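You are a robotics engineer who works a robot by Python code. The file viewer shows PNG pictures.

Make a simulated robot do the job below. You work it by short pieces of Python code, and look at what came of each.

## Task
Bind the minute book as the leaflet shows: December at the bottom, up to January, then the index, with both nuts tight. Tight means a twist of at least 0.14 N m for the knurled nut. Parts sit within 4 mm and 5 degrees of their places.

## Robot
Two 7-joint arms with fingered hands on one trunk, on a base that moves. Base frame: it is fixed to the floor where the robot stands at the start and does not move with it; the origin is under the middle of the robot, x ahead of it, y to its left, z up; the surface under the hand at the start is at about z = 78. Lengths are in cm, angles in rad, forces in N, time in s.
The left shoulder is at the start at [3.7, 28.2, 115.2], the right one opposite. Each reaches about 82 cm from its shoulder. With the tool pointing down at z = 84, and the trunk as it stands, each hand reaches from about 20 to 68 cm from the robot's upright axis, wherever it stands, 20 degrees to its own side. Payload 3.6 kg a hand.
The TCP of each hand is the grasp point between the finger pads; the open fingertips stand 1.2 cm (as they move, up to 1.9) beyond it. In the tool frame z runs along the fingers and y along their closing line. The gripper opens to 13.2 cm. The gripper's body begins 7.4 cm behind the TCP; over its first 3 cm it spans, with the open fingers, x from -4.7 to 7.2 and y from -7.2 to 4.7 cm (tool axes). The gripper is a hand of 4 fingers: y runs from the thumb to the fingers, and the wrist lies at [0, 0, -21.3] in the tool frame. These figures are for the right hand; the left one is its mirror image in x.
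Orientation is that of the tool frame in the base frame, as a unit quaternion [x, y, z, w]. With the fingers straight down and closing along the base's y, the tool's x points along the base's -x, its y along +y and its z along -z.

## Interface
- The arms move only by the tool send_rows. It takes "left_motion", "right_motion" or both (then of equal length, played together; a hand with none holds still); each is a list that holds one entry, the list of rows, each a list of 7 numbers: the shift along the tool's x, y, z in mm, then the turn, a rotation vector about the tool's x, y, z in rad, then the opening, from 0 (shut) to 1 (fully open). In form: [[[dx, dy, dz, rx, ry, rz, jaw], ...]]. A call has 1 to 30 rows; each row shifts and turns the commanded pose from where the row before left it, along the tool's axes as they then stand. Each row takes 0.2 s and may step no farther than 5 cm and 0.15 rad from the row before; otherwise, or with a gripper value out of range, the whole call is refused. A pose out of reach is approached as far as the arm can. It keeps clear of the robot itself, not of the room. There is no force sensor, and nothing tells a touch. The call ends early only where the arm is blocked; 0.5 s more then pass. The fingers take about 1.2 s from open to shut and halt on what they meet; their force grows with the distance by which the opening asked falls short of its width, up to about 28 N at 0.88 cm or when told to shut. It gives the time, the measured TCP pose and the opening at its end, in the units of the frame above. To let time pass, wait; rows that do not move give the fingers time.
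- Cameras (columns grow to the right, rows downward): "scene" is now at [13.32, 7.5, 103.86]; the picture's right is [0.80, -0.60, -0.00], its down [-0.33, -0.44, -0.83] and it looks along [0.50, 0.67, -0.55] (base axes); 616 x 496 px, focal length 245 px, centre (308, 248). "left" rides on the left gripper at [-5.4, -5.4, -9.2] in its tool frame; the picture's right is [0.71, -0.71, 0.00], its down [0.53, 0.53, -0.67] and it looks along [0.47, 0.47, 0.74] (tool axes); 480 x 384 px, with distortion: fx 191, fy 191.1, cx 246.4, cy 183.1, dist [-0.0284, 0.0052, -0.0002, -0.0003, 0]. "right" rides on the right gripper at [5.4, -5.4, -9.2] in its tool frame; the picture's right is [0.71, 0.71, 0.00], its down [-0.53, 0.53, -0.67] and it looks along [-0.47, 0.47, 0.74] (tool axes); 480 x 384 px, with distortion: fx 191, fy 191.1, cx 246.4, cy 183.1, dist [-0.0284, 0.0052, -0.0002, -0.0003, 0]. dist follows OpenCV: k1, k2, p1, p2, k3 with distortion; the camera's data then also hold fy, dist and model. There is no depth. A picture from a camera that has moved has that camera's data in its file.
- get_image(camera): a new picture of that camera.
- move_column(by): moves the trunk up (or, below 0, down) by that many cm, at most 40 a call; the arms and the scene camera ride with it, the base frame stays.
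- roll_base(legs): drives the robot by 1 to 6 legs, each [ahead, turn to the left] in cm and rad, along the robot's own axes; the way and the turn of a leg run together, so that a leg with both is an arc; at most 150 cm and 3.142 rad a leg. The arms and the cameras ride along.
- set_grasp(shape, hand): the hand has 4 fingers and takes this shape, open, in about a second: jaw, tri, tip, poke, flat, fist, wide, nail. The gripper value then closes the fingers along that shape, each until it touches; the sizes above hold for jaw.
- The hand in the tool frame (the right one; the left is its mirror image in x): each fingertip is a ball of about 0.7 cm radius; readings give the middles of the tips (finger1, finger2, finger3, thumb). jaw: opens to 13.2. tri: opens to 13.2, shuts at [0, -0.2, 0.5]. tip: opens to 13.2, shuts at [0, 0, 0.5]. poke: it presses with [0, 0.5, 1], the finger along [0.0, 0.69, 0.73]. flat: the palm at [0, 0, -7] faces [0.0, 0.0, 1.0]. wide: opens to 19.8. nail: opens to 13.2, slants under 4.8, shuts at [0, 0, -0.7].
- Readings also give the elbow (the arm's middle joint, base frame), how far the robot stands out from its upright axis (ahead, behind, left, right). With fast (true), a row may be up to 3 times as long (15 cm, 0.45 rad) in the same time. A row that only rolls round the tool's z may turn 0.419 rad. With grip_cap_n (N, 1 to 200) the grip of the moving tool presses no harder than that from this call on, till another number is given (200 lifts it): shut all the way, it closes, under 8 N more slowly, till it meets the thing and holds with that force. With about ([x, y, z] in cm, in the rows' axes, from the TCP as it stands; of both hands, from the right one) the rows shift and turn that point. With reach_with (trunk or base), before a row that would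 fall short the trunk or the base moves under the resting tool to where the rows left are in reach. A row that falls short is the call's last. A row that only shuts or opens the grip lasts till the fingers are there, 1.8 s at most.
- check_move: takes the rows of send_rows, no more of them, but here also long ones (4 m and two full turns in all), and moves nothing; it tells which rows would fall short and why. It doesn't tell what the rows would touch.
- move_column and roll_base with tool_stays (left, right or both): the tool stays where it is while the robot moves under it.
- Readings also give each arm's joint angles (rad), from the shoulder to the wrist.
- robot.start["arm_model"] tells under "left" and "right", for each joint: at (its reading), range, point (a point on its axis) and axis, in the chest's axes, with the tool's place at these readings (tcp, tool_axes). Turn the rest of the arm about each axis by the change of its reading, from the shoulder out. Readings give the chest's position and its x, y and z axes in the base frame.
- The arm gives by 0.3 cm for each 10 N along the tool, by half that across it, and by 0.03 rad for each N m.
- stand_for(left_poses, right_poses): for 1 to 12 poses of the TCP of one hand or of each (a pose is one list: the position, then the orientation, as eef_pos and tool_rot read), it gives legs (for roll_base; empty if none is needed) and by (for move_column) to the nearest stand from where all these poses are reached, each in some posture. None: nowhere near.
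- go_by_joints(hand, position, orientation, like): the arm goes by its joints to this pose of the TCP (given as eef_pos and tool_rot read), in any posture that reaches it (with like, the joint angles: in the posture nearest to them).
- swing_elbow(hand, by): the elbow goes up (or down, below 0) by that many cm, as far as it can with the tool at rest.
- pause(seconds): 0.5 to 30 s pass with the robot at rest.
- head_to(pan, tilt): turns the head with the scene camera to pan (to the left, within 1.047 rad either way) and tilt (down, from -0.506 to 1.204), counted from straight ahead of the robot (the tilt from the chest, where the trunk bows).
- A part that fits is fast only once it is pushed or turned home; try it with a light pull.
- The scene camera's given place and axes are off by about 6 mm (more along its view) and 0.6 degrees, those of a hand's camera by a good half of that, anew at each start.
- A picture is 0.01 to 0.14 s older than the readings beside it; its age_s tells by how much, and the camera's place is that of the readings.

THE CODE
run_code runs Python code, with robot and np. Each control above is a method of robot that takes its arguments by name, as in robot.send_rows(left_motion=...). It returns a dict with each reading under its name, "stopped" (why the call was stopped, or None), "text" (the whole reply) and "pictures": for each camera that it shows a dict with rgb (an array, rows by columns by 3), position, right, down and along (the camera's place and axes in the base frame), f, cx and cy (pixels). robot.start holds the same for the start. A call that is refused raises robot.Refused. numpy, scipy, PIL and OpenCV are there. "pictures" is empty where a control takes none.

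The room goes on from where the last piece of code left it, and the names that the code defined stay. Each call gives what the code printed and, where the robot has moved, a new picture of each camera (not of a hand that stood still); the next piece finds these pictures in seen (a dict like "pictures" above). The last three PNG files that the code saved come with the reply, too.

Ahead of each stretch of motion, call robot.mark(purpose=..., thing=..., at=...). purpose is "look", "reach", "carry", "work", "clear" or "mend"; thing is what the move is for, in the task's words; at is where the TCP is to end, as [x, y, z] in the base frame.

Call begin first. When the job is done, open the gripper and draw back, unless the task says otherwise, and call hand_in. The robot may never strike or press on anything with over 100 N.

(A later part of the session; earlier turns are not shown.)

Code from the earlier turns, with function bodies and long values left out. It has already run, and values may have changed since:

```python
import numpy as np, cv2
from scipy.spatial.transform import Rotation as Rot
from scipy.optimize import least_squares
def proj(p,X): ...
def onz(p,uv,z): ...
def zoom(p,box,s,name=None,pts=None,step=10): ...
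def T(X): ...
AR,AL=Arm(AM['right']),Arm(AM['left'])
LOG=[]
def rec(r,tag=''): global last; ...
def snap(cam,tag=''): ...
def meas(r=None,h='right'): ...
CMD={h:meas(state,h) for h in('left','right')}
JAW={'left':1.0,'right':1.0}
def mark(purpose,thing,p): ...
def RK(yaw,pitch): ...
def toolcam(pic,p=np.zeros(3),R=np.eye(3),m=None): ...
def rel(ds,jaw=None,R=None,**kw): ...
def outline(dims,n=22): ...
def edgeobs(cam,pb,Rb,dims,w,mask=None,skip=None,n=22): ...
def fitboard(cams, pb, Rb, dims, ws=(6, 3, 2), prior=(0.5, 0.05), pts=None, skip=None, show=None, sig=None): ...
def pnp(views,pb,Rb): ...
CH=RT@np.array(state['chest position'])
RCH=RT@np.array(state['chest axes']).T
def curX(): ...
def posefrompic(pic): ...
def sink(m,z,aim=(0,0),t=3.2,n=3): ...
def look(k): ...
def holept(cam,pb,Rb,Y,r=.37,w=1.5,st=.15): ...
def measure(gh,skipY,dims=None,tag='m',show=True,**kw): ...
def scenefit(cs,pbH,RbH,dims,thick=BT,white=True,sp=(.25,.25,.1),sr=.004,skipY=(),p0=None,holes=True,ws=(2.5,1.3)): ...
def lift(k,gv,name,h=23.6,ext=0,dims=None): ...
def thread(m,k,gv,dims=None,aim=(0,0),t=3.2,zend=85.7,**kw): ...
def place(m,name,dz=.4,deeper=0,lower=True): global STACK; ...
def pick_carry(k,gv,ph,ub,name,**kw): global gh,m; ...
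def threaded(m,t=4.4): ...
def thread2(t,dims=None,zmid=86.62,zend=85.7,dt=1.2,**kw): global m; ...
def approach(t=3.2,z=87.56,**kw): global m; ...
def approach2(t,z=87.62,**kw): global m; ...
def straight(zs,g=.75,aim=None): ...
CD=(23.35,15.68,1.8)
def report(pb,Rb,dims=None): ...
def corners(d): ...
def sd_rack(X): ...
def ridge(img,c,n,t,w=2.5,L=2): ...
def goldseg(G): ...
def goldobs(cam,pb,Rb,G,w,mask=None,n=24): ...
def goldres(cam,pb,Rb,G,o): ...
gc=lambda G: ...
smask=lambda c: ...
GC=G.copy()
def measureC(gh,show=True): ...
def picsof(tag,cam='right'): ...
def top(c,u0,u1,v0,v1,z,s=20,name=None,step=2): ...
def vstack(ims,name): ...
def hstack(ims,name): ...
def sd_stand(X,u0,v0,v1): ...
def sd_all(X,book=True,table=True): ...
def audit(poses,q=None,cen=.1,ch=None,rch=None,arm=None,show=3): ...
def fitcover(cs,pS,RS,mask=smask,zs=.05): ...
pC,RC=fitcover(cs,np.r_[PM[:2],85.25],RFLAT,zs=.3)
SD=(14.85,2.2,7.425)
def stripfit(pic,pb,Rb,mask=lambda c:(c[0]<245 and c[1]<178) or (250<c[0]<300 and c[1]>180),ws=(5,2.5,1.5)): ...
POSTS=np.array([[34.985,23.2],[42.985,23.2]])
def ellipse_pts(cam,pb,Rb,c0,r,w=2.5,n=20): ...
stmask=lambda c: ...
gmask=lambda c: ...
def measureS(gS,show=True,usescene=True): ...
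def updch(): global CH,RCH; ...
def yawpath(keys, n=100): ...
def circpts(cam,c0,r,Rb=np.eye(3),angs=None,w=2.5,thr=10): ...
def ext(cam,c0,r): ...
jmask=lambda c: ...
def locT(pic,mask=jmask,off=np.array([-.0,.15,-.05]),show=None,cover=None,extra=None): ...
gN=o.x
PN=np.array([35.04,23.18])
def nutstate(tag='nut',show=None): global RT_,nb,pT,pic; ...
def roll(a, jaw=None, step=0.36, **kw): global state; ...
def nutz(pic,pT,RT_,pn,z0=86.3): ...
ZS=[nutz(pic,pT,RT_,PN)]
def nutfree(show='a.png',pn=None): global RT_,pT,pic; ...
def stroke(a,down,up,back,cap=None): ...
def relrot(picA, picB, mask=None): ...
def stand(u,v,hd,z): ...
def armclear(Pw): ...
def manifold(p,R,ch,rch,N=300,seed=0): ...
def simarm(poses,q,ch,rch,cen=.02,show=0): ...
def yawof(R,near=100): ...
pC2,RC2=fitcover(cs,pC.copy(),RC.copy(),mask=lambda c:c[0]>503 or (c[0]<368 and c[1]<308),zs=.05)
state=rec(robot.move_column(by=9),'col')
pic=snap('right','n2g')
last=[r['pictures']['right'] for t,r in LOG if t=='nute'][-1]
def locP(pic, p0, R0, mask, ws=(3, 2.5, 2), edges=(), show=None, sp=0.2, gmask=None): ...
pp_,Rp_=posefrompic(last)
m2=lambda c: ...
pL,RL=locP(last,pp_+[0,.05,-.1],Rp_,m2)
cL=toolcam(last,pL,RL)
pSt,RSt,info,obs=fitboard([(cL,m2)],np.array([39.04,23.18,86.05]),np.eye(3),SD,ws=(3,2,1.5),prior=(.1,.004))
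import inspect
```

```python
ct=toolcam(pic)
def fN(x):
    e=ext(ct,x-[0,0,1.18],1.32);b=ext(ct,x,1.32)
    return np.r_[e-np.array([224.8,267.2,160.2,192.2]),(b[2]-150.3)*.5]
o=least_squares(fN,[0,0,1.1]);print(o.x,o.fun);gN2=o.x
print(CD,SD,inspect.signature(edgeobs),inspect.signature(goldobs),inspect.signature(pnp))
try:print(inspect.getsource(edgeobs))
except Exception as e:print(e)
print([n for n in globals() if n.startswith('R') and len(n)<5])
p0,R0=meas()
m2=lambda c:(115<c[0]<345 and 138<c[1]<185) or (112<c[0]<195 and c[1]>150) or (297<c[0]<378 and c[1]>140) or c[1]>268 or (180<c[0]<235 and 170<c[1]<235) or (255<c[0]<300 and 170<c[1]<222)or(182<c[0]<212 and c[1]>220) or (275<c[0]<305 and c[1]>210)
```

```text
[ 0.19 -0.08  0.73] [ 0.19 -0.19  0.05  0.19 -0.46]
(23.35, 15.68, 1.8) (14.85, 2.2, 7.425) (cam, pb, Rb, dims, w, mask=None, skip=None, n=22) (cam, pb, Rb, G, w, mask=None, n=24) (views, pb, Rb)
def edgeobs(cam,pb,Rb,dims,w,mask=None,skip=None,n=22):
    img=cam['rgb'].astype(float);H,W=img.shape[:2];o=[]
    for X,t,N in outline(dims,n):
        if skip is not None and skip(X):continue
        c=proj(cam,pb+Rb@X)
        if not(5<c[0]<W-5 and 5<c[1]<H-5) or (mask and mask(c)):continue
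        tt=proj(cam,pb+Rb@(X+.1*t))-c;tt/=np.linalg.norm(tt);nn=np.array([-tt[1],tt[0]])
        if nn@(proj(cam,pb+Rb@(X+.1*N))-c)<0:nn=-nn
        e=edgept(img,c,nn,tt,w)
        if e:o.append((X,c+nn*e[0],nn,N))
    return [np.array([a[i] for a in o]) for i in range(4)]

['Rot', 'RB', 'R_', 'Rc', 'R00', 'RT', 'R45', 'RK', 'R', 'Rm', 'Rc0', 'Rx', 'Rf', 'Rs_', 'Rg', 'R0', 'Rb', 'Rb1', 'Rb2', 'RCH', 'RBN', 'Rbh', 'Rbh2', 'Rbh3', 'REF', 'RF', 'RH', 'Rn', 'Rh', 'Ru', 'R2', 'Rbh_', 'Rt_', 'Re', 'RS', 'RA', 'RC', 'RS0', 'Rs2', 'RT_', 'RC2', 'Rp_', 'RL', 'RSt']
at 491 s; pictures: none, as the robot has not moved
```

```python
for i,l in enumerate(LOG[-75:]):
    r=l[1] if isinstance(l,(tuple,list)) else l
    tag=l[0] if isinstance(l,(tuple,list)) else l.get('tag')
    print(len(LOG)-75+i,tag,type(r),(r.get('t'),list(r.get('pictures',{}).keys()),r.get('right_width'),np.round(T(r['right_eef_pos']),2) if 'right_eef_pos' in r else None) if isinstance(r,dict) else r)
```

```text
430 nut <class 'dict'> (None, ['right'], None, None)
431 nut <class 'dict'> (None, ['scene'], None, None)
432 rows <class 'dict'> (395.1, [], 3.58, array([35.07, 23.19, 88.11]))
433 roll <class 'dict'> (398.5, [], 3.98, array([35.07, 23.17, 88.16]))
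434 nut <class 'dict'> (None, ['right'], None, None)
435 rows <class 'dict'> (400.0, [], 2.07, array([35.07, 23.13, 87.64]))
436 rows <class 'dict'> (400.4, [], 1.97, array([35.06, 23.18, 87.6 ]))
437 roll <class 'dict'> (403.6, [], 2.04, array([35.03, 23.02, 87.51]))
438 nute <class 'dict'> (None, ['right'], None, None)
439 rows <class 'dict'> (404.4, [], 2.75, array([35.08, 23.2 , 87.91]))
440 roll <class 'dict'> (407.5, [], 3.77, array([35.08, 23.24, 87.9 ]))
441 nutf <class 'dict'> (None, ['right'], None, None)
442 rows <class 'dict'> (410.2, [], 1.92, array([35.16, 23.13, 87.44]))
443 roll <class 'dict'> (413.8, [], 1.92, array([34.9 , 23.05, 87.3 ]))
444 nute <class 'dict'> (None, ['right'], None, None)
445 rows <class 'dict'> (415.2, [], 3.78, array([35.02, 23.16, 87.88]))
446 roll <class 'dict'> (418.3, [], 3.8, array([35.05, 23.19, 87.92]))
447 nutf <class 'dict'> (None, ['right'], None, None)
448 rows <class 'dict'> (420.3, [], 2.15, array([35.24, 23.17, 87.39]))
449 roll <class 'dict'> (423.8, [], 2.14, array([34.95, 23.08, 87.33]))
450 nute <class 'dict'> (None, ['right'], None, None)
451 rows <class 'dict'> (425.3, [], 3.64, array([35.13, 23.14, 87.86]))
452 roll <class 'dict'> (428.4, [], 3.64, array([35.04, 23.14, 87.77]))
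453 nutf <class 'dict'> (None, ['right'], None, None)
454 rows <class 'dict'> (430.6, [], 2.15, array([35.08, 23.27, 87.41]))
455 roll <class 'dict'> (434.1, [], 2.06, array([35.12, 22.98, 87.28]))
456 nute <class 'dict'> (None, ['right'], None, None)
457 rows <class 'dict'> (435.0, [], 3.24, array([35.03, 23.1 , 87.69]))
458 roll <class 'dict'> (438.1, [], 3.56, array([35.05, 23.08, 87.69]))
459 nutf <class 'dict'> (None, ['right'], None, None)
460 rows <class 'dict'> (439.4, [], 2.03, array([35.01, 23.13, 87.51]))
461 roll <class 'dict'> (443.0, [], 2.05, array([35.14, 23.12, 87.5 ]))
462 nute <class 'dict'> (None, ['right'], None, None)
463 rows <class 'dict'> (444.0, [], 3.5, array([35.01, 23.09, 87.71]))
464 roll <class 'dict'> (447.1, [], 3.64, array([35.01, 23.01, 87.92]))
465 nutf <class 'dict'> (None, ['right'], None, None)
466 rows <class 'dict'> (448.4, [], 2.08, array([34.97, 23.1 , 87.49]))
467 roll <class 'dict'> (452.7, [], 2.02, array([34.93, 23.03, 87.43]))
468 nute <class 'dict'> (None, ['right'], None, None)
469 rows <class 'dict'> (453.8, [], 3.69, array([35.21, 23.27, 87.79]))
470 roll <class 'dict'> (456.9, [], 3.72, array([35.2 , 23.2 , 87.77]))
471 nutf <class 'dict'> (None, ['right'], None, None)
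472 nut <class 'dict'> (None, ['scene'], None, None)
473 rows <class 'dict'> (458.6, [], 2.13, array([35.09, 23.18, 87.52]))
474 roll <class 'dict'> (460.5, [], 2.04, array([35.06, 23.18, 87.93]))
475 nute <class 'dict'> (None, ['right'], None, None)
476 rows <class 'dict'> (461.9, [], 3.87, array([35.08, 23.22, 87.43]))
477 nute <class 'dict'> (None, ['right'], None, None)
478 rows <class 'dict'> (464.2, [], 2.27, array([35.06, 23.07, 87.18]))
479 nute <class 'dict'> (None, ['right'], None, None)
480 roll <class 'dict'> (465.6, [], 2.28, array([34.93, 23.44, 87.18]))
481 nute <class 'dict'> (None, ['right'], None, None)
482 rows <class 'dict'> (467.3, [], 4.0, array([34.94, 23.09, 87.14]))
483 nute <class 'dict'> (None, ['right'], None, None)
484 body <class 'dict'> (None, ['left'], None, None)
485 rows <class 'dict'> (469.0, [], 4.99, array([43.3 , 22.25, 92.43]))
486 nut1done <class 'dict'> (None, ['scene'], None, None)
487 base <class 'dict'> (470.9, [], 4.95, array([42.84, 38.44, 92.55]))
488 head <class 'dict'> (472.1, [], 4.95, array([42.86, 38.46, 92.5 ]))
489 st2 <class 'dict'> (None, ['scene'], None, None)
490 st2 <class 'dict'> (None, ['right'], None, None)
491 rows <class 'dict'> (477.1, [], 4.95, array([82.07, -2.62, 90.96]))
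492 n2a <class 'dict'> (None, ['right'], None, None)
493 rows <class 'dict'> (478.4, [], 4.35, array([81.5 , -3.41, 82.63]))
494 n2b <class 'dict'> (None, ['right'], None, None)
495 n2c <class 'dict'> (None, ['right'], None, None)
496 rows <class 'dict'> (480.6, [], 4.36, array([75.63, -0.6 , 81.87]))
497 n2d <class 'dict'> (None, ['right'], None, None)
498 rows <class 'dict'> (481.7, [], 4.36, array([75.84, -0.74, 79.51]))
499 n2e <class 'dict'> (None, ['right'], None, None)
500 rows <class 'dict'> (483.3, [], 1.89, array([75.83, -0.73, 79.52]))
501 n2f <class 'dict'> (None, ['right'], None, None)
502 col <class 'dict'> (484.9, [], 1.89, array([75.71, -0.64, 88.37]))
503 rows <class 'dict'> (490.7, [], 1.91, array([42.96, 22.86, 89.31]))
504 n2g <class 'dict'> (None, ['right'], None, None)
at 491 s; pictures: none, as the robot has not moved
```

```python
for i in list(range(412,432))+[500,503]:
    tag,r=LOG[i];print(i,tag,r.get('t'),list(r.get('pictures',{}).keys()),r.get('right_width'),np.round(T(r['right_eef_pos']),2) if 'right_eef_pos' in r else None)
    if 'right_fingertips' in r:print('    ',r['right_fingertips'])
ii=[i for i in range(412,432) if 'right' in LOG[i][1].get('pictures',{})]
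ims=[zoom(LOG[i][1]['pictures']['right'],(215,125,278,200),6,step=10) for i in ii[-6:]+[501,504]]
print(ii[-6:])
vstack([hstack(ims[:4]),hstack(ims[4:])]).save('a.png')
```

```text
412 rows 380.9 [] 4.08 [35.59 -7.37 79.64]
     [[2.68, -0.01, 0.47], [-0.03, 2.73, 0.57], [-2.69, -0.05, 0.57], [0.03, -2.79, 0.47]]
413 nut1 None ['right'] None None
414 rows 382.3 [] 2.25 [35.6  -7.36 79.62]
     [[1.73, 0.01, 0.56], [0.0, 1.59, 0.55], [-1.66, -0.01, 0.51], [0.04, -1.69, 0.36]]
415 nut2 None ['right'] None None
416 rows 386.3 [] 2.21 [35.04 23.15 89.92]
     [[1.73, 0.01, 0.56], [0.0, 1.59, 0.55], [-1.66, -0.01, 0.51], [-0.01, -1.74, 0.51]]
417 nut3 None ['right'] None None
418 nut3 None ['scene'] None None
419 rows 387.3 [] 2.15 [35.14 23.2  88.43]
     [[1.73, 0.01, 0.56], [0.0, 1.59, 0.55], [-1.66, -0.01, 0.51], [-0.01, -1.74, 0.51]]
420 nut4 None ['right'] None None
421 rows 388.4 [] 2.19 [35.08 23.2  87.92]
     [[1.73, 0.01, 0.56], [0.0, 1.59, 0.55], [-1.66, -0.01, 0.51], [-0.01, -1.74, 0.51]]
422 nut None ['right'] None None
423 rows 389.3 [] 2.25 [35.05 23.35 87.99]
     [[1.72, 0.01, 0.43], [-0.04, 1.53, 0.52], [-1.56, -0.01, 0.48], [0.0, -1.69, 0.33]]
424 nut None ['right'] None None
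425 roll 391.6 [] 2.21 [35.12 23.16 87.58]
     [[1.67, 0.03, 0.51], [0.03, 1.59, 0.53], [-1.59, -0.06, 0.5], [-0.03, -1.7, 0.43]]
426 nut None ['right'] None None
427 rows 392.3 [] 2.22 [35.12 23.16 87.54]
     [[1.74, 0.04, 0.34], [0.0, 1.44, 0.48], [-1.47, -0.01, 0.53], [-0.03, -1.7, 0.43]]
428 nut None ['right'] None None
429 roll 394.2 [] 2.17 [35.18 22.96 87.59]
     [[1.74, 0.04, 0.34], [0.0, 1.64, 0.51], [-1.56, 0.02, 0.49], [0.03, -1.65, 0.37]]
430 nut None ['right'] None None
431 nut None ['scene'] None None
500 rows 483.3 [] 1.89 [75.83 -0.73 79.52]
     [[1.63, 0.03, 0.5], [-0.04, 1.71, 0.48], [-1.57, 0.07, 0.49], [0.0, -1.52, 0.54]]
503 rows 490.7 [] 1.91 [42.96 22.86 89.31]
     [[1.63, 0.03, 0.5], [-0.04, 1.71, 0.48], [-1.57, 0.07, 0.49], [0.0, -1.52, 0.54]]
[420, 422, 424, 426, 428, 430]
Traceback (most recent call last):
  File "code193", line 7, in <module>
    vstack([hstack(ims[:4]),hstack(ims[4:])]).save('a.png')
            ~~~~~~^^^^^^^^^
TypeError: hstack() missing 1 required positional argument: 'name'
at 491 s; pictures: none, as the robot has not moved
```

```python
ii=[415,417,420,422,499,501,504]
ims=[zoom(LOG[i][1]['pictures']['right'],(215,125,278,200),7,step=10) for i in ii]
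hstack(ims[:4],'a.png');hstack(ims[4:],'b.png')
```

```text
at 491 s; pictures: a.png, b.png
```

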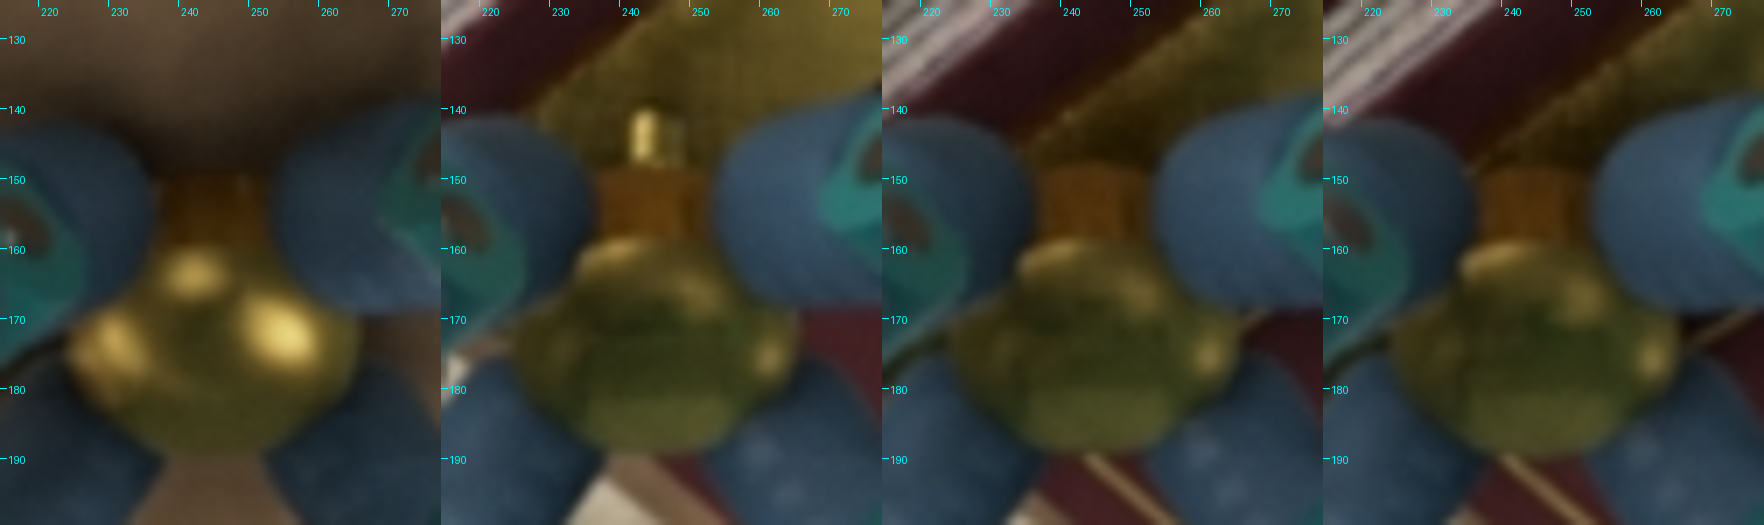

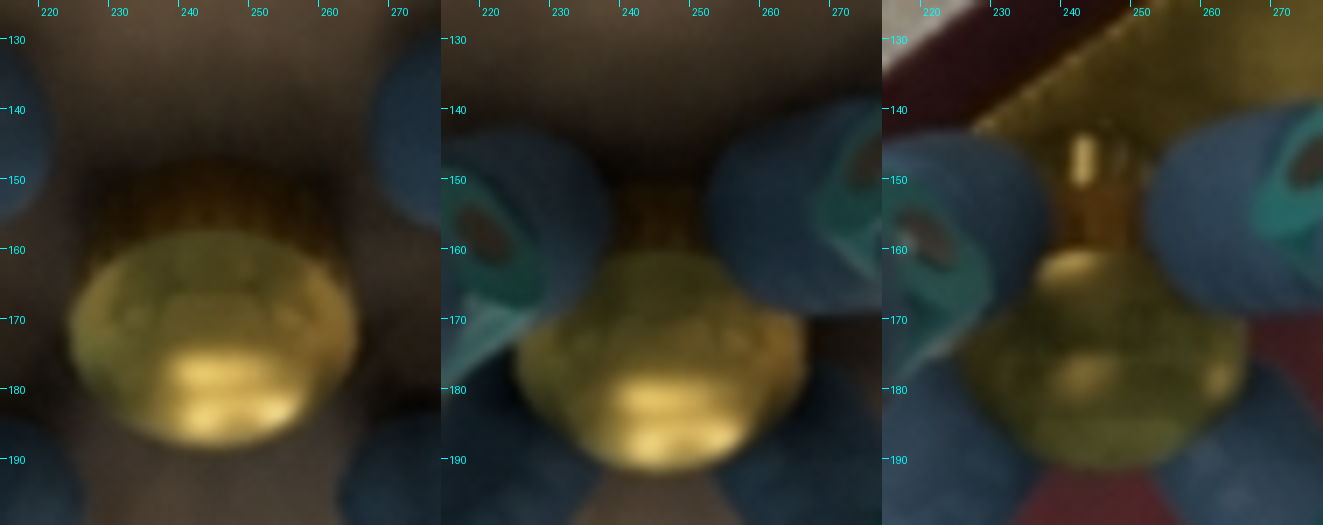

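```python
gN2=np.array([-.02,.17,1.13]);print(ext(ct,gN2-[0,0,1.18],1.32),ext(ct,gN-[0,0,1.18],1.32))
print(pSt,np.degrees(Rot.from_matrix(RSt).as_rotvec()),np.degrees(Rot.from_matrix(RC).as_rotvec()))
p0,R0=meas()
pT,RT_=locP(pic,p0,R0,m2,edges=[(pSt,RSt,SD,None),(pC,RC,CD,None)],show=('a.png',(160,60,380,290),4.2))
print('nut',pT+RT_@gN2)
c=toolcam(pic,pT,RT_);X2=onz(c,np.array([245.3,143.5]),85.97);print(X2,X2-(pT+RT_@gN2),c['position'])
p1=LOG[417][1]['pictures']['right'];pa,Ra=meas(LOG[416][1])
pa2,Ra2=locP(p1,pa,Ra,m2,edges=[(pSt,RSt,SD,None),(pC,RC,CD,None)],show=('b.png',(160,20,380,290),3.5))
c1=toolcam(p1,pa2,Ra2);X1=onz(c1,np.array([245.2,140]),85.97);print(X1,X1-(pa2+Ra2@gN),c1['position'],'nut1',pa2+Ra2@gN)
```

```text
[226.28 266.54 160.84 191.65] [225.11 265.28 158.51 189.56]
[39.19 23.25 85.97] [-0.19  0.04  0.05] [  0.3    0.04 -90.54]
 tool [43.06 22.78 89.07] vs prior [ 0.1  -0.08 -0.24] tilt [-1.48  0.46] [(43, np.float64(0.15)), (46, np.float64(1.08)), (45, np.float64(0.24))]
nut [43.04 22.62 87.94]
[43.34 23.23 85.97] [ 0.3   0.61 -1.97] [48.31 28.94 98.61]
 tool [34.81 23.3  90.38] vs prior [-0.23  0.15  0.46] tilt [0.02 0.8 ] [(118, np.float64(0.49)), (127, np.float64(0.57)), (73, np.float64(1.34))]
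[34.89 23.44 85.97] [ 0.08  0.17 -3.16] [ 39.99  29.24 100.09] nut1 [34.8  23.26 89.13]
at 491 s; pictures: a.png, b.png
```

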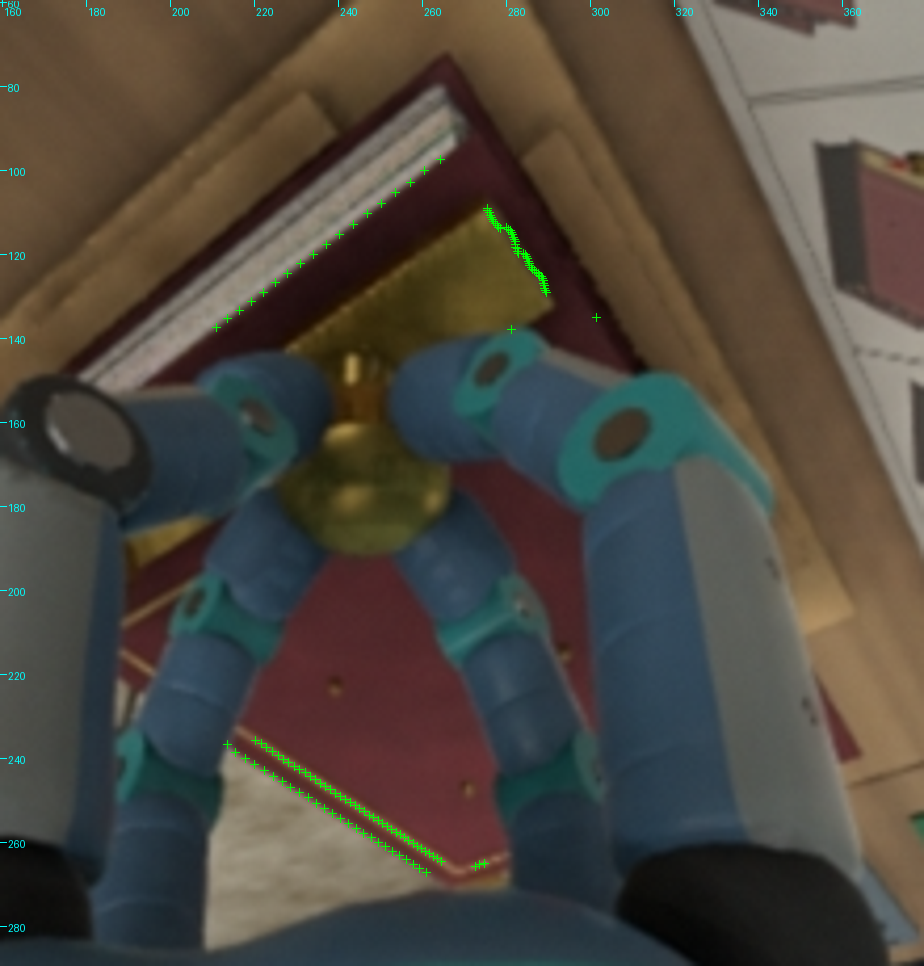

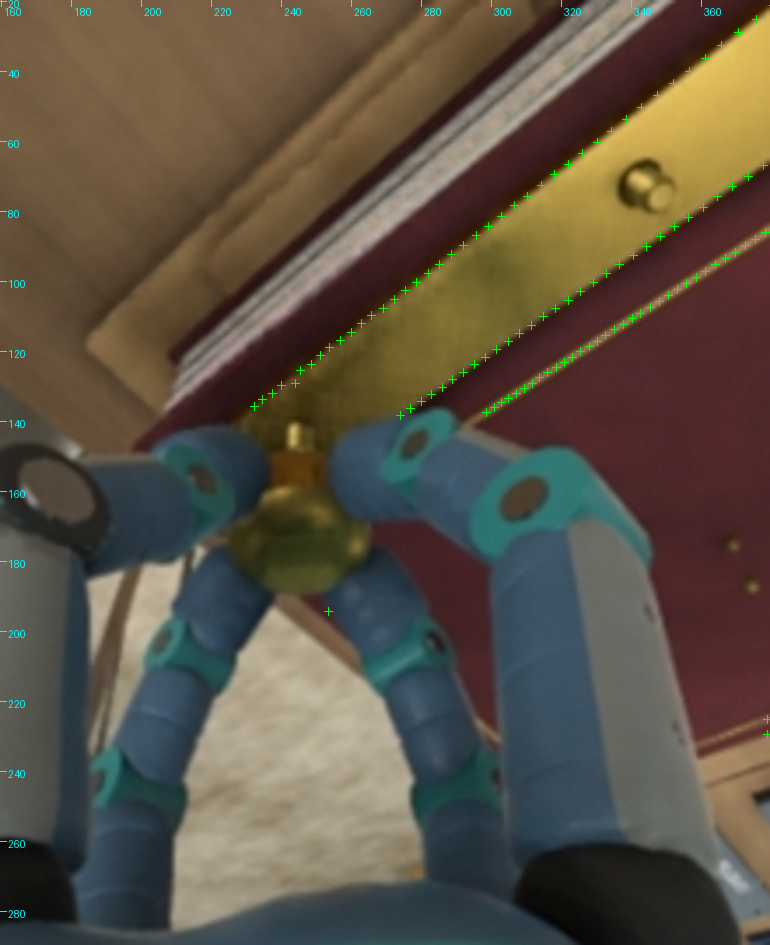

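```python
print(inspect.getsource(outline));print(GC)
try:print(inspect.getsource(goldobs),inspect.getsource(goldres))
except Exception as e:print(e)
PINS=np.array([[41.77,12.70,85.55],[41.79,10.70,85.55],[36.03,15.21,85.55],[35.94,8.29,85.55]])
c=toolcam(pic,p0,R0)
pts=[proj(c,pSt+RSt@X) for X,t,N in outline(SD,14)]+[proj(c,pC+RC@X) for X,t,N in outline(CD,14)]+list(proj(c,PINS))
zoom(pic,(170,65,330,280),5,'a.png',pts=np.array(pts),step=20)
print(proj(c,PINS))
```

```text
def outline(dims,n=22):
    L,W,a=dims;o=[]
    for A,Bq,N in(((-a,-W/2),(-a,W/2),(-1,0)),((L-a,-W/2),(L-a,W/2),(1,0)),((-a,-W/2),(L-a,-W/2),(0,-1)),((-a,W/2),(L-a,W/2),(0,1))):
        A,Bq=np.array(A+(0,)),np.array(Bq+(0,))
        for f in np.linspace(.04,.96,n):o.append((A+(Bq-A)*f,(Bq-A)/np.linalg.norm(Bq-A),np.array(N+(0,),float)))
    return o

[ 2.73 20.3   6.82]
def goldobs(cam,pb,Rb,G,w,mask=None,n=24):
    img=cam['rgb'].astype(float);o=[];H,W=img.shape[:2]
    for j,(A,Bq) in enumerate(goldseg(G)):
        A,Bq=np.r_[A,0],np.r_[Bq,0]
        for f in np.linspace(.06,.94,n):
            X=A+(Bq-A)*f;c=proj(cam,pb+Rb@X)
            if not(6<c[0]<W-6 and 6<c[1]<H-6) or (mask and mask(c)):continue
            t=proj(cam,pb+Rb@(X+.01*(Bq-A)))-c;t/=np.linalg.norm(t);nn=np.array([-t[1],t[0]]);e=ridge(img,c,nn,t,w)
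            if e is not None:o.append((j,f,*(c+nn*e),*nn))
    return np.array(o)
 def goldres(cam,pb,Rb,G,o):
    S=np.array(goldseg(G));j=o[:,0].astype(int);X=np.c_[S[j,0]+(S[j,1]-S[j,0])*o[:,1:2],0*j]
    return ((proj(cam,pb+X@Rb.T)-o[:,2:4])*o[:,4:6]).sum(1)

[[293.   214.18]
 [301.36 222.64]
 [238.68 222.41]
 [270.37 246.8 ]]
at 491 s; pictures: a.png
```

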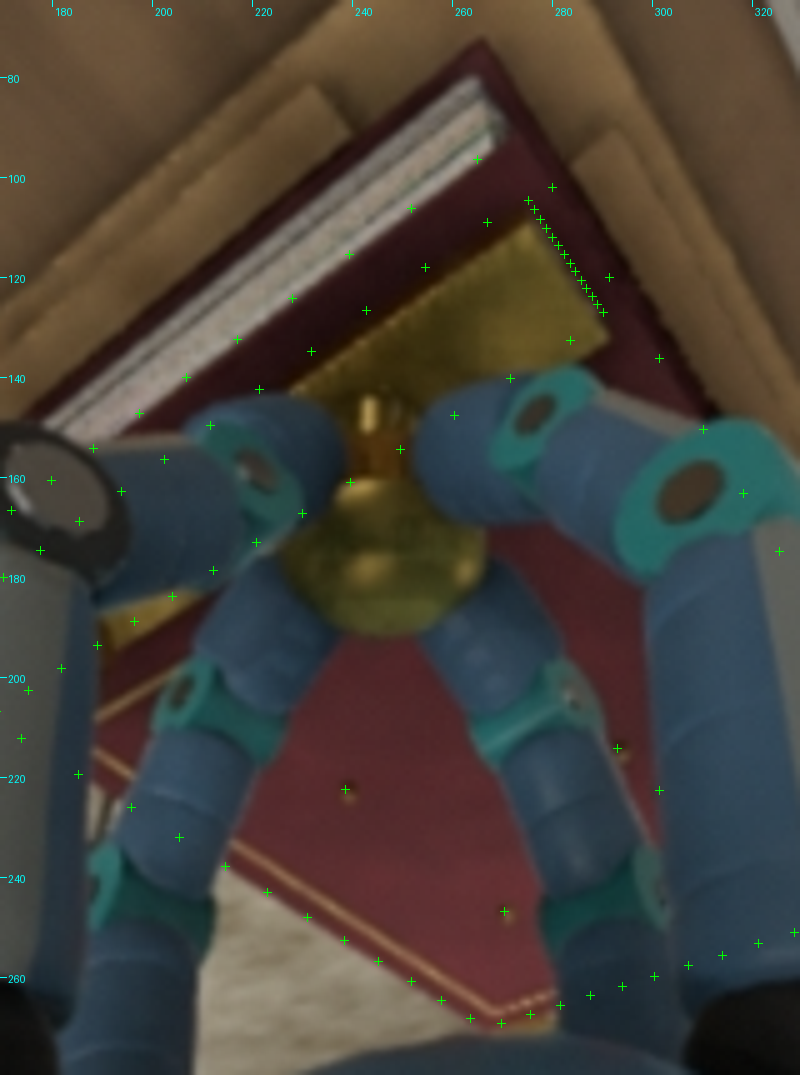

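```python
m3=lambda c:(115<c[0]<345 and 141<c[1]<186) or (112<c[0]<189 and c[1]>150) or (258<c[0]<378 and 136<c[1]<200) or (297<c[0]<378 and c[1]>136) or c[1]>268 or (203<c[0]<240 and 170<c[1]<225) or (250<c[0]<300 and 170<c[1]<222)or(182<c[0]<218 and c[1]>218) or (277<c[0]<305 and c[1]>210)
for dz in (0,):
    pT,RT_=locP(pic,p0+[0,.35,dz],R0,m3,edges=[(pSt,RSt,SD,None)],show=('a.png',(170,65,330,280),5),sp=.4)
    c=toolcam(pic,pT,RT_);print(proj(c,PINS),'nut',pT+RT_@gN2,'base front',onz(c,np.array([245.3,143.5]),85.97))
def fpts(x):
    R1=Rot.from_rotvec(x[3:]).as_matrix()@R0;c=toolcam(pic,p0+x[:3],R1)
    cs=[pSt+RSt@np.array([7.425,s*1.1,0]) for s in(1,-1)]
    return np.r_[(proj(c,np.vstack([cs,PINS[[0,2,3]]]))-np.array([[275.5,109],[291.5,131.5],[294,215],[239.5,223],[271,247.5]])).ravel()/.5,x[3:]/.005]
o=least_squares(fpts,np.zeros(6));print(p0+o.x[:3],np.degrees(o.x[3:]),o.fun)
pa2,Ra2=locP(p1,pa,Ra,jmask,edges=[(pSt,RSt,SD,None)],show=('b.png',(160,20,480,290),3))
c1=toolcam(p1,pa2,Ra2);X1=onz(c1,np.array([245.2,140]),85.97);print(X1,'nut1',pa2+Ra2@gN)
```

```text
tool [43.05 23.13 89.28] vs prior [ 0.09 -0.08 -0.03] tilt [-0.57  0.18] [(57, np.float64(0.11)), (68, np.float64(1.13))]
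[[293.59 216.26]
 [301.85 224.64]
 [239.57 223.96]
 [270.86 248.21]] nut [43.04 22.96 88.15] base front [43.29 23.46 85.97]
[43.09 23.25 89.48] [ 0.02  0.01 -0.02] [ 0.31 -0.95 -0.3   0.72 -1.16  0.45  1.03  0.55  0.14 -0.63  0.07  0.03 -0.09]
 tool [34.73 23.3  90.43] vs prior [-0.31  0.15  0.51] tilt [0.37 1.06] [(117, np.float64(0.33)), (126, np.float64(0.51))]
[34.82 23.44 85.97] nut1 [34.73 23.27 89.18]
at 491 s; pictures: a.png, b.png
```

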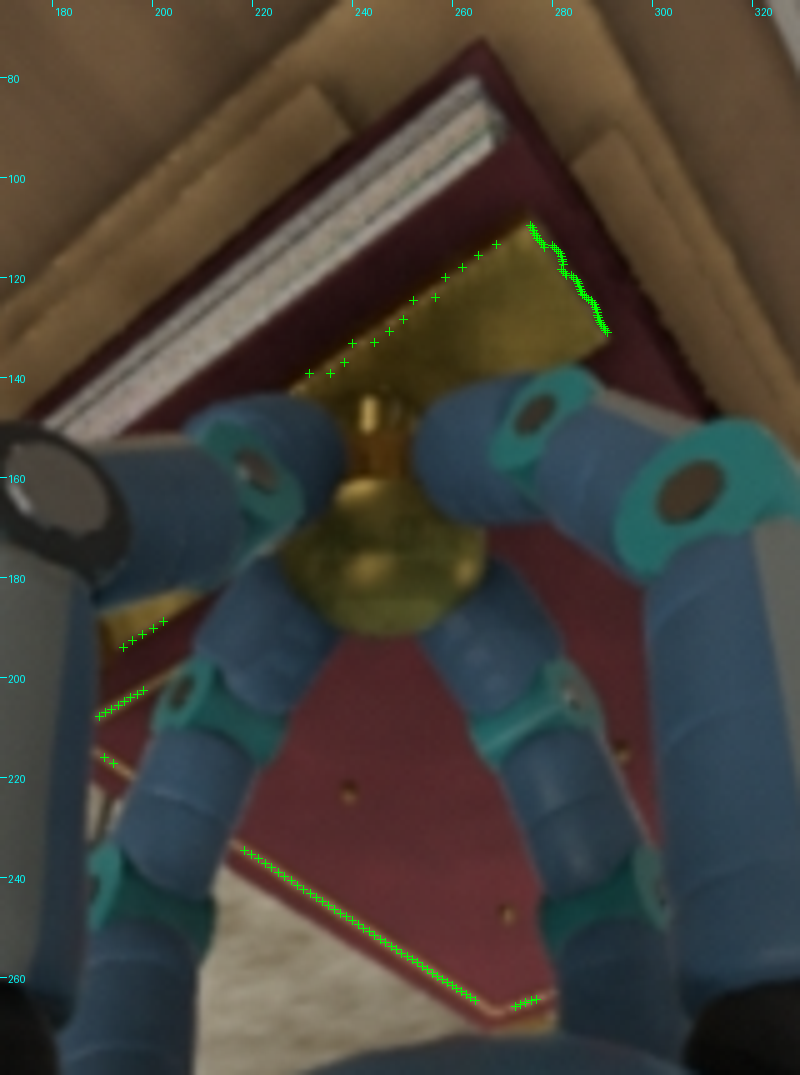

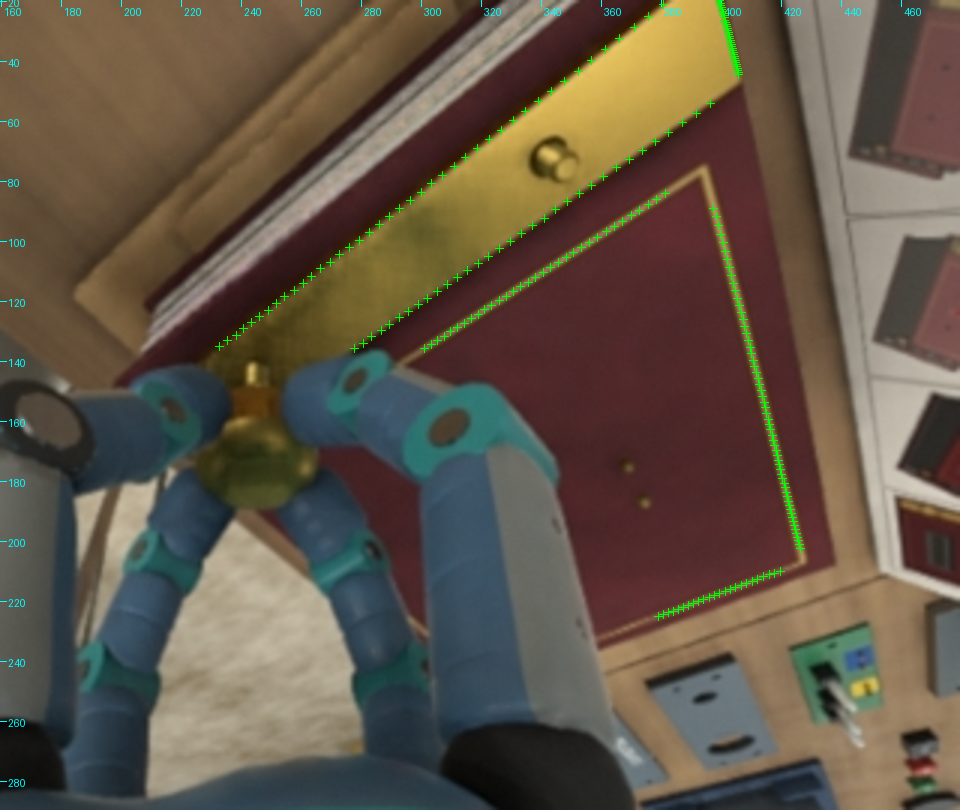

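```python
mark('carry','knurled nut 2 onto the far post',[43.0,23.07,87.8])
rel([[0,.17,-.45],[0,.18,-1.0],[0,.18,-1.3],[0,.18,-1.5]])
print(state['right_fingertips'])
def locF(pic,p0,R0,show=None):
    # hand over the far post: gold lines + strip corners are the anchors
    return locP(pic,p0,R0,m3,edges=[(pSt,RSt,SD,None)],show=show,sp=.2)
pic=snap('right','n2h');p0,R0=meas();pT,RT_=locF(pic,p0+[.1,.3,.03],R0,show=('a.png',(170,45,330,280),4))
print('nut',pT+RT_@gN2);zoom(pic,(210,120,280,200),10,'b.png',step=5)
```

```text
t=491.8 n=4 at [42.89 23.1  87.89] dp [-0.11  0.02 -0.31] drot(mrad) [-1.77  2.2  -0.  ] w 1.91 q [0.141, 1.122, -1.274, 2.251, 0.435, -1.196, -2.471] chest 137.77
[[1.63, 0.03, 0.5], [-0.04, 1.71, 0.48], [-1.57, 0.07, 0.49], [0.0, -1.52, 0.54]]
 tool [42.89 23.49 87.91] vs prior [-0.1   0.09 -0.01] tilt [-0.13 -0.42] [(35, np.float64(0.13)), (45, np.float64(0.39))]
nut [42.89 23.31 86.78]
at 492 s; pictures: scene, right, a.png, b.png
```

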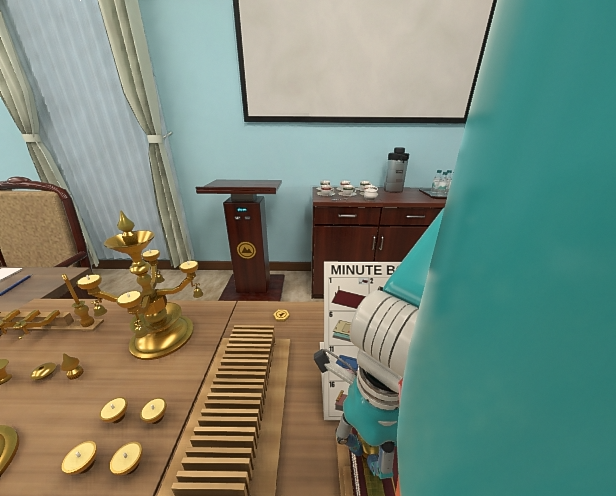

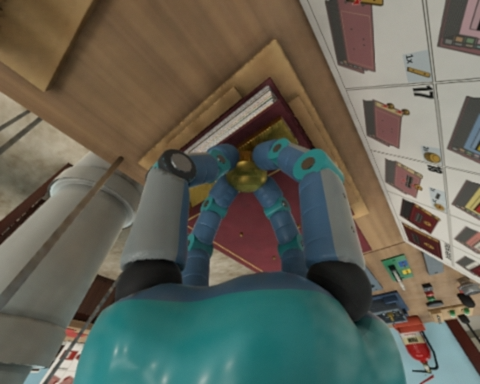

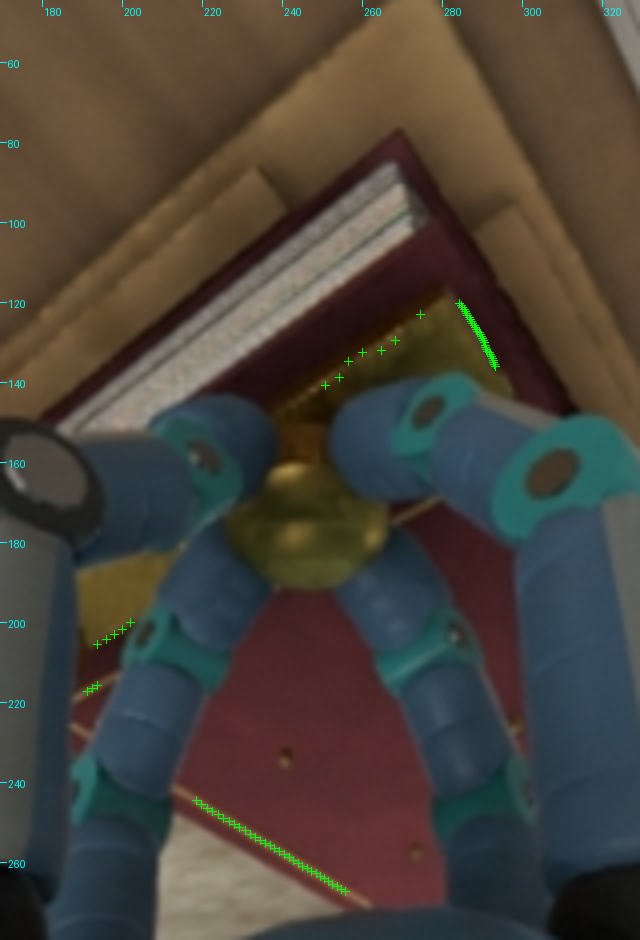

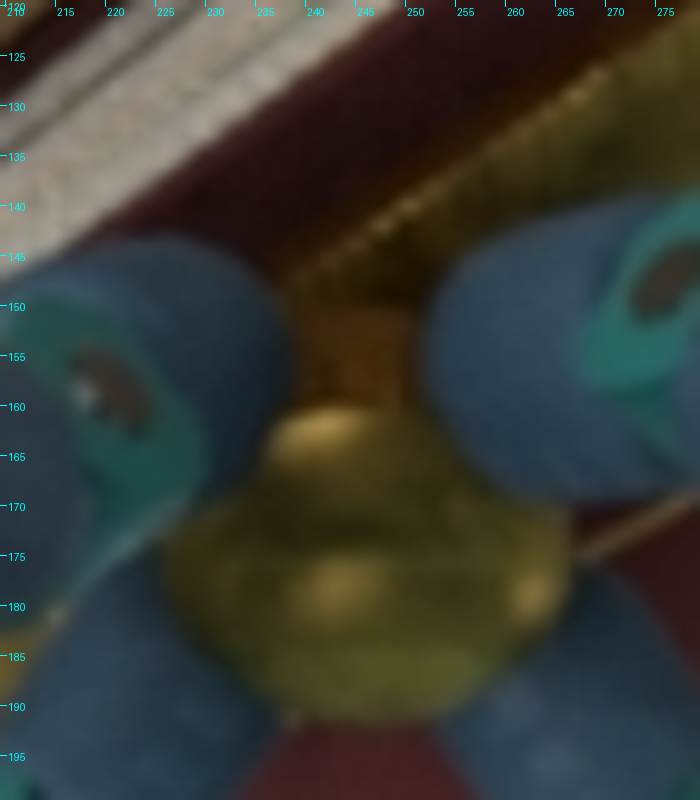

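```python
def fpt(pic,p0,R0,X,Q):
    def f(x):
        R1=Rot.from_rotvec(x[3:]).as_matrix()@R0;c=toolcam(pic,p0+x[:3],R1)
        return np.r_[(proj(c,X)-Q).ravel()/.5,x[3:]/.004]
    o=least_squares(f,np.zeros(6));print(' tool',p0+o.x[:3],np.degrees(o.x[3:]),o.fun);return p0+o.x[:3],Rot.from_rotvec(o.x[3:]).as_matrix()@R0
cs=[pSt+RSt@np.array([7.425,s*1.1,0]) for s in(1,-1)]
pT2,RT2=fpt(pic,p0,R0,np.vstack([cs[:1],PINS[[0,2,3]]]),np.array([[281.5,116.7],[298.2,225.5],[240.6,233.8],[273.6,257.5]]))
print(pT2+RT2@gN2)
updch();pc_,Rc_=CMD['right'];y0=yawof(Rc_,232);print(y0,AR.lim)
ps=[(pc_+[0,0,-.25],RK(y0-a,0)) for a in np.r_[np.linspace(0,290,30),np.linspace(290,0,30)]]
o=simarm(ps,state['right_joint angles'],CH,RCH,show=5)
for i in (442,443,446,450-1,452):print(LOG[i][1]['right_joint angles'],T(LOG[i][1]['right_elbow']))
```

```text
tool [42.9  23.31 87.97] [-0.04  0.02  0.09] [-0.23 -0.42 -0.92  0.75  1.41  0.34 -0.05 -0.45 -0.16  0.08  0.4 ]
[42.9  23.14 86.84]
232.0 [[-1.15  2.97]
 [-0.4   2.57]
 [-2.57  2.57]
 [ 0.03  2.51]
 [-2.86  2.86]
 [-2.01  2.01]
 [-3.    3.  ]]
0 [43.  23.1 88. ] yaw 232 [ 0.14  1.12 -1.28  2.25  0.43 -1.19 -2.47] err 0.0 arm 12.1 hand 8.1 marg 0.26 elbow [ 61.   4. 122.]
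5 [43.  23.1 88. ] yaw 182 [-0.07  1.05 -1.02  2.25  0.43 -1.27 -1.78] err 0.0 arm 11.5 hand 6.9 marg 0.27 elbow [ 57.   1. 120.]
10 [43.  23.1 88. ] yaw 132 [-0.27  0.91 -0.76  2.24  0.4  -1.37 -1.13] err 0.0 arm 12.2 hand 8.1 marg 0.28 elbow [ 53.  -3. 118.]
15 [43.  23.1 88. ] yaw 82 [-0.45  0.69 -0.51  2.23  0.33 -1.47 -0.53] err 0.0 arm 16.4 hand 8.1 marg 0.29 elbow [ 45.  -5. 115.]
20 [43.  23.1 88. ] yaw 32 [-0.57  0.4  -0.29  2.22  0.21 -1.56  0.01] err 0.0 arm 16.4 hand 8.1 marg 0.29 elbow [ 36.  -5. 112.]
25 [43.  23.1 88. ] yaw -18 [-0.63  0.07 -0.1   2.22  0.05 -1.61  0.53] err 0.0 arm 16.4 hand 8.1 marg 0.30 elbow [ 27.  -1. 111.]
30 [43.  23.1 88. ] yaw -58 [-0.63 -0.19  0.05  2.22 -0.07 -1.61  0.95] err 0.0 arm 16.4 hand 8.1 marg 0.21 elbow [ 21.   4. 111.]
35 [43.  23.1 88. ] yaw -8 [-0.62  0.16 -0.15  2.22  0.1  -1.6   0.46] err 0.0 arm 16.4 hand 8.1 marg 0.30 elbow [ 30.  -3. 111.]
40 [43.  23.1 88. ] yaw 42 [-0.53  0.5  -0.36  2.22  0.25 -1.54 -0.05] err 0.0 arm 16.4 hand 8.1 marg 0.29 elbow [ 39.  -5. 113.]
45 [43.  23.1 88. ] yaw 92 [-0.39  0.78 -0.6   2.23  0.36 -1.43 -0.6 ] err 0.0 arm 15.0 hand 8.1 marg 0.28 elbow [ 48.  -5. 116.]
50 [43.  23.1 88. ] yaw 142 [-0.19  0.98 -0.87  2.24  0.42 -1.33 -1.2 ] err 0.0 arm 11.8 hand 8.1 marg 0.27 elbow [ 55.  -2. 119.]
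55 [43.  23.1 88. ] yaw 192 [ 0.03  1.09 -1.14  2.25  0.43 -1.23 -1.87] err 0.0 arm 11.6 hand 7.0 marg 0.26 elbow [ 59.   2. 121.]
59 [43.  23.1 88. ] yaw 232 [ 0.2   1.14 -1.35  2.25  0.43 -1.17 -2.42] err 0.0 arm 12.4 hand 8.1 marg 0.26 elbow [ 61.   5. 123.]
[1.267, 0.695, -2.028, 2.327, 0.805, -1.119, -2.108] [ 56.69  10.73 123.35]
[0.122, 0.545, -0.881, 2.321, 0.454, -1.916, 1.817] [ 37.53  -4.9  101.49]
[1.353, 0.667, -2.101, 2.34, 0.799, -1.054, -2.042] [ 56.49  12.07 125.53]
[0.166, 0.576, -0.923, 2.321, 0.492, -1.895, 1.873] [ 39.03  -4.82 102.21]
[1.342, 0.668, -2.089, 2.337, 0.805, -1.066, -2.056] [ 56.74  11.87 125.07]
at 492 s; pictures: none, as the robot has not moved
```

```python
mark('work','screw knurled nut 2 on',[43.1,23.08,87.5])
rel([[.08,0,-.2],[.12,0,-.4]]);print(state['right_fingertips'])
pic=snap('right','n2i');zoom(pic,(210,120,280,200),8,'b.png',step=5)
roll(np.radians(250));print(state['right_fingertips'],T(state['right_elbow']))
pic=snap('right','n2j');zoom(pic,(210,120,280,200),8,'a.png',step=5)
```

```text
t=492.5 n=2 at [42.98 23.   87.5 ] dp [-0.14 -0.08 -0.3 ] drot(mrad) [ 0.22  1.99 -0.  ] w 1.9 q [0.141, 1.119, -1.278, 2.238, 0.433, -1.183, -2.475] chest 137.77
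[[1.63, 0.03, 0.5], [-0.04, 1.71, 0.48], [-1.5, -0.02, 0.58], [0.0, -1.52, 0.54]]
t=495.4 n=13 at [42.91 23.   87.38] dp [-0.21 -0.08 -0.42] drot [ 0.    0.   -2.52] w 1.9 q [-0.63, 0.023, -0.073, 2.201, 0.031, -1.6, 0.485] None
[[1.63, 0.03, 0.5], [-0.09, 1.59, 0.52], [-1.59, 0.03, 0.43], [0.0, -1.52, 0.54]] [ 26.11  -0.58 111.05]
at 495 s; pictures: scene, right, b.png, a.png
```

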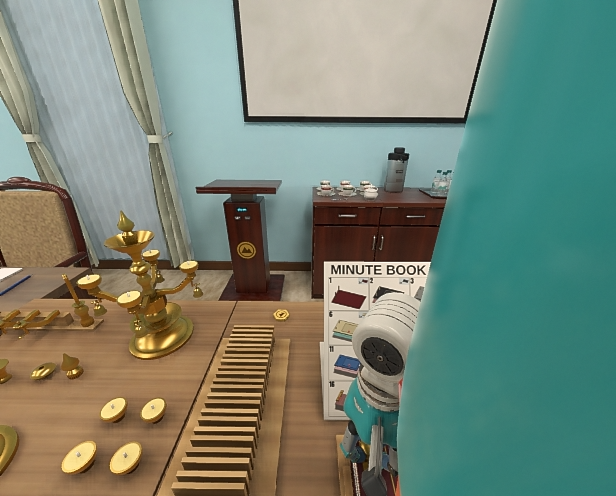

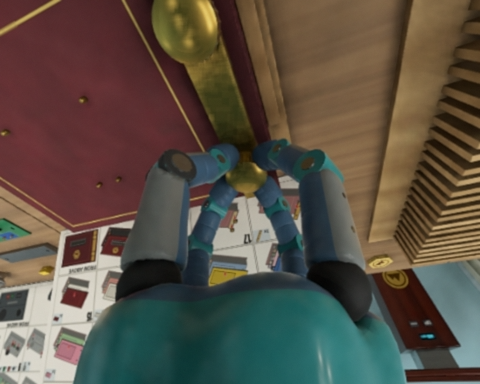

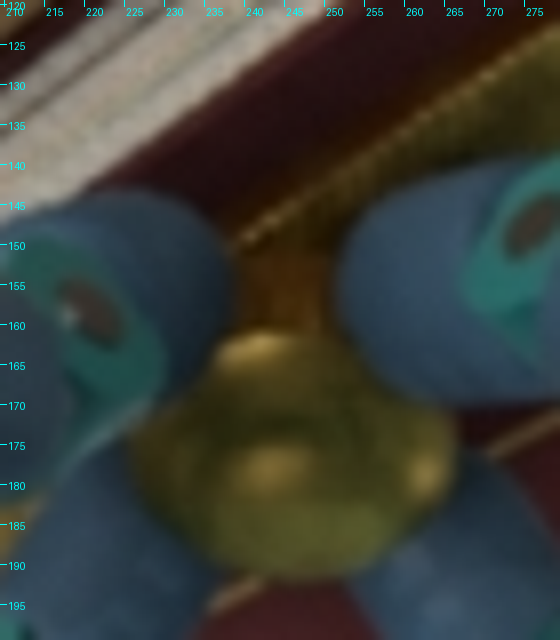

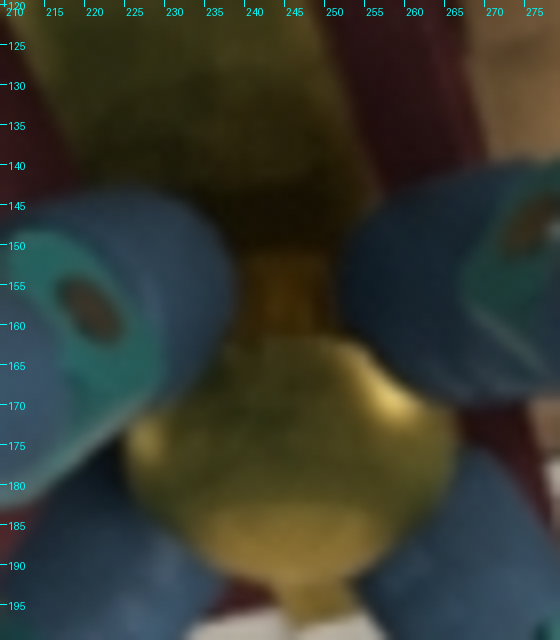

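```python
pT,RT_=locT(pic,off=np.array([.1,.3,0]))
pT,RT_=locP(pic,pT,RT_,jmask,show=('a.png',(0,0,300,260),3))
c=toolcam(pic,pT,RT_);print(proj(c,PINS));print('nut',pT+RT_@(gN2-[0,0,.03]))
print(ext(c,np.r_[PN,85.94+1.18],1.32))
```

```text
tool [42.97 23.16 87.49] vs read [0.11 0.15 0.06] vs cmd [-0.15  0.08 -0.31] tilt [-0.05  0.1 ] lines [34, 29, 10, 17] 0.07
 tool [42.97 23.16 87.5 ] vs prior [0.   0.   0.01] tilt [-0.07  0.12] [(90, np.float64(0.07))]
[[117.72 179.8 ]
 [ 98.88 185.55]
 [ 81.98 100.82]
 [  3.73 133.07]]
nut [43.13 23.22 86.4 ]
[151.8  217.33 -17.08  64.56]
at 495 s; pictures: a.png
```

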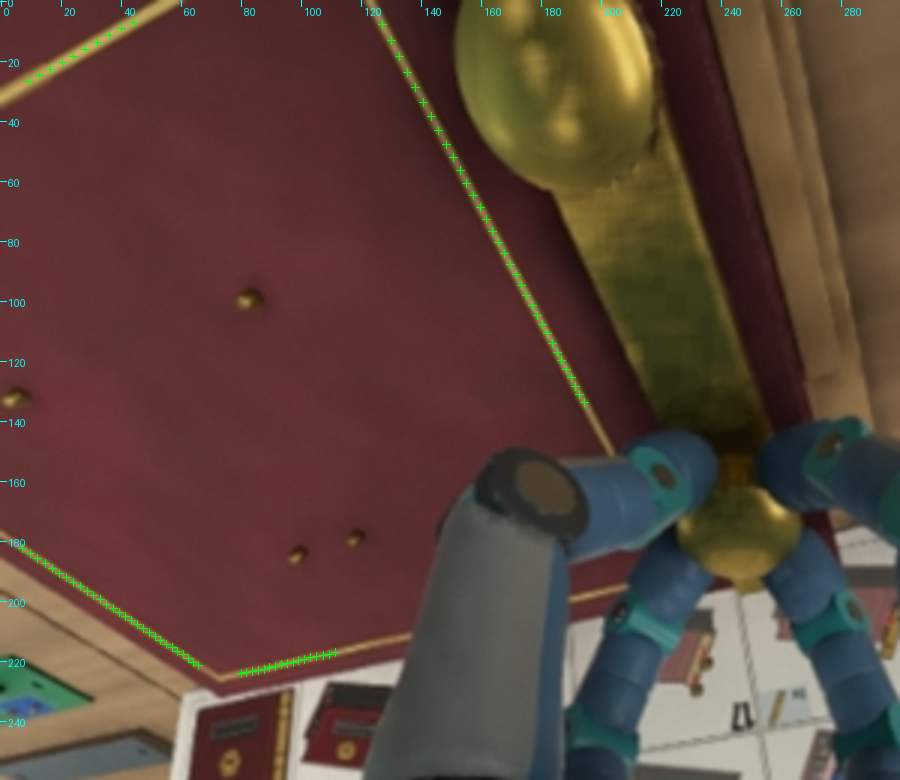

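```python
PF=np.array([43.06,23.19]);ZF=[nutz(pic,pT,RT_,PF,86.4)];print(ZF)
def stroke2(back,a,dz=0,dxy=(0,0),**kw):
    global state
    def w(a,step):
        n=int(np.ceil(abs(a)/step+.6));w=np.ones(n);w[0]=w[-1]=.65;return w/w.sum()*a
    op=3.7/13.2;p,R=CMD['right'];d=np.array([dxy[0],dxy[1],dz]);rows=[[0,0,0,0,0,0,op]]
    wb=w(-back,.41)
    rows+=[[0,0,0,0,0,float(x),op] for x in wb];R1=R@Rot.from_euler('z',-back).as_matrix()
    if np.abs(d).max()>0:rows+=[[*map(float,R1.T@d*10),0,0,0,op]]
    rows+=[[0,0,0,0,0,0,0]]+[[0,0,0,0,0,float(x),0] for x in w(a,.39)]
    assert len(rows)<=30,len(rows)
    state=rec(robot.send_rows(right_motion=[rows],**kw),'roll')
    CMD['right']=(p+d,R1@Rot.from_euler('z',a).as_matrix());JAW['right']=0
    pm,Rm=meas();print(f"t={state['t']} n={len(rows)} at",pm,'dp',pm-p-d,'drot',1000*Rot.from_matrix(Rm@CMD['right'][1].T).as_rotvec(),'w',state['right_width'],'q',state['right_joint angles'],'yaw',yawof(Rm,0),state['stopped'],state['right_fingertips'],T(state['right_elbow']))
def look2():
    global pic,pT,RT_
    pic=snap('right','n2s');pT,RT_=locT(pic,off=np.array([.1,.15,.05]));ZF.append(nutz(pic,pT,RT_,PF,ZF[-1]-.08));print('NUT z',np.round(ZF,3));zoom(pic,(210,120,280,200),8,'a.png',step=5)
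stroke2(np.radians(275),np.radians(275));look2()
```

```text
[np.float64(86.41489278975334)]
t=503.2 n=28 at [43.04 23.01 87.39] dp [-0.08 -0.07 -0.41] drot [-3.01  2.63 -6.98] w 1.57 q [-0.623, 0.077, -0.103, 2.199, 0.059, -1.602, 0.548] yaw -18.399527137501934 None [[1.49, 0.03, 0.52], [-0.02, 1.67, 0.64], [-1.68, 0.01, 0.48], [-0.04, -1.41, 0.6]] [ 27.59  -1.4  110.97]
 tool [42.9  23.2  87.45] vs read [-0.06  0.16  0.03] vs cmd [-0.22  0.12 -0.35] tilt [-0.24  0.04] lines [34, 30, 12, 17] 0.06
NUT z [86.42 86.37]
at 503 s; pictures: scene, right, a.png
```

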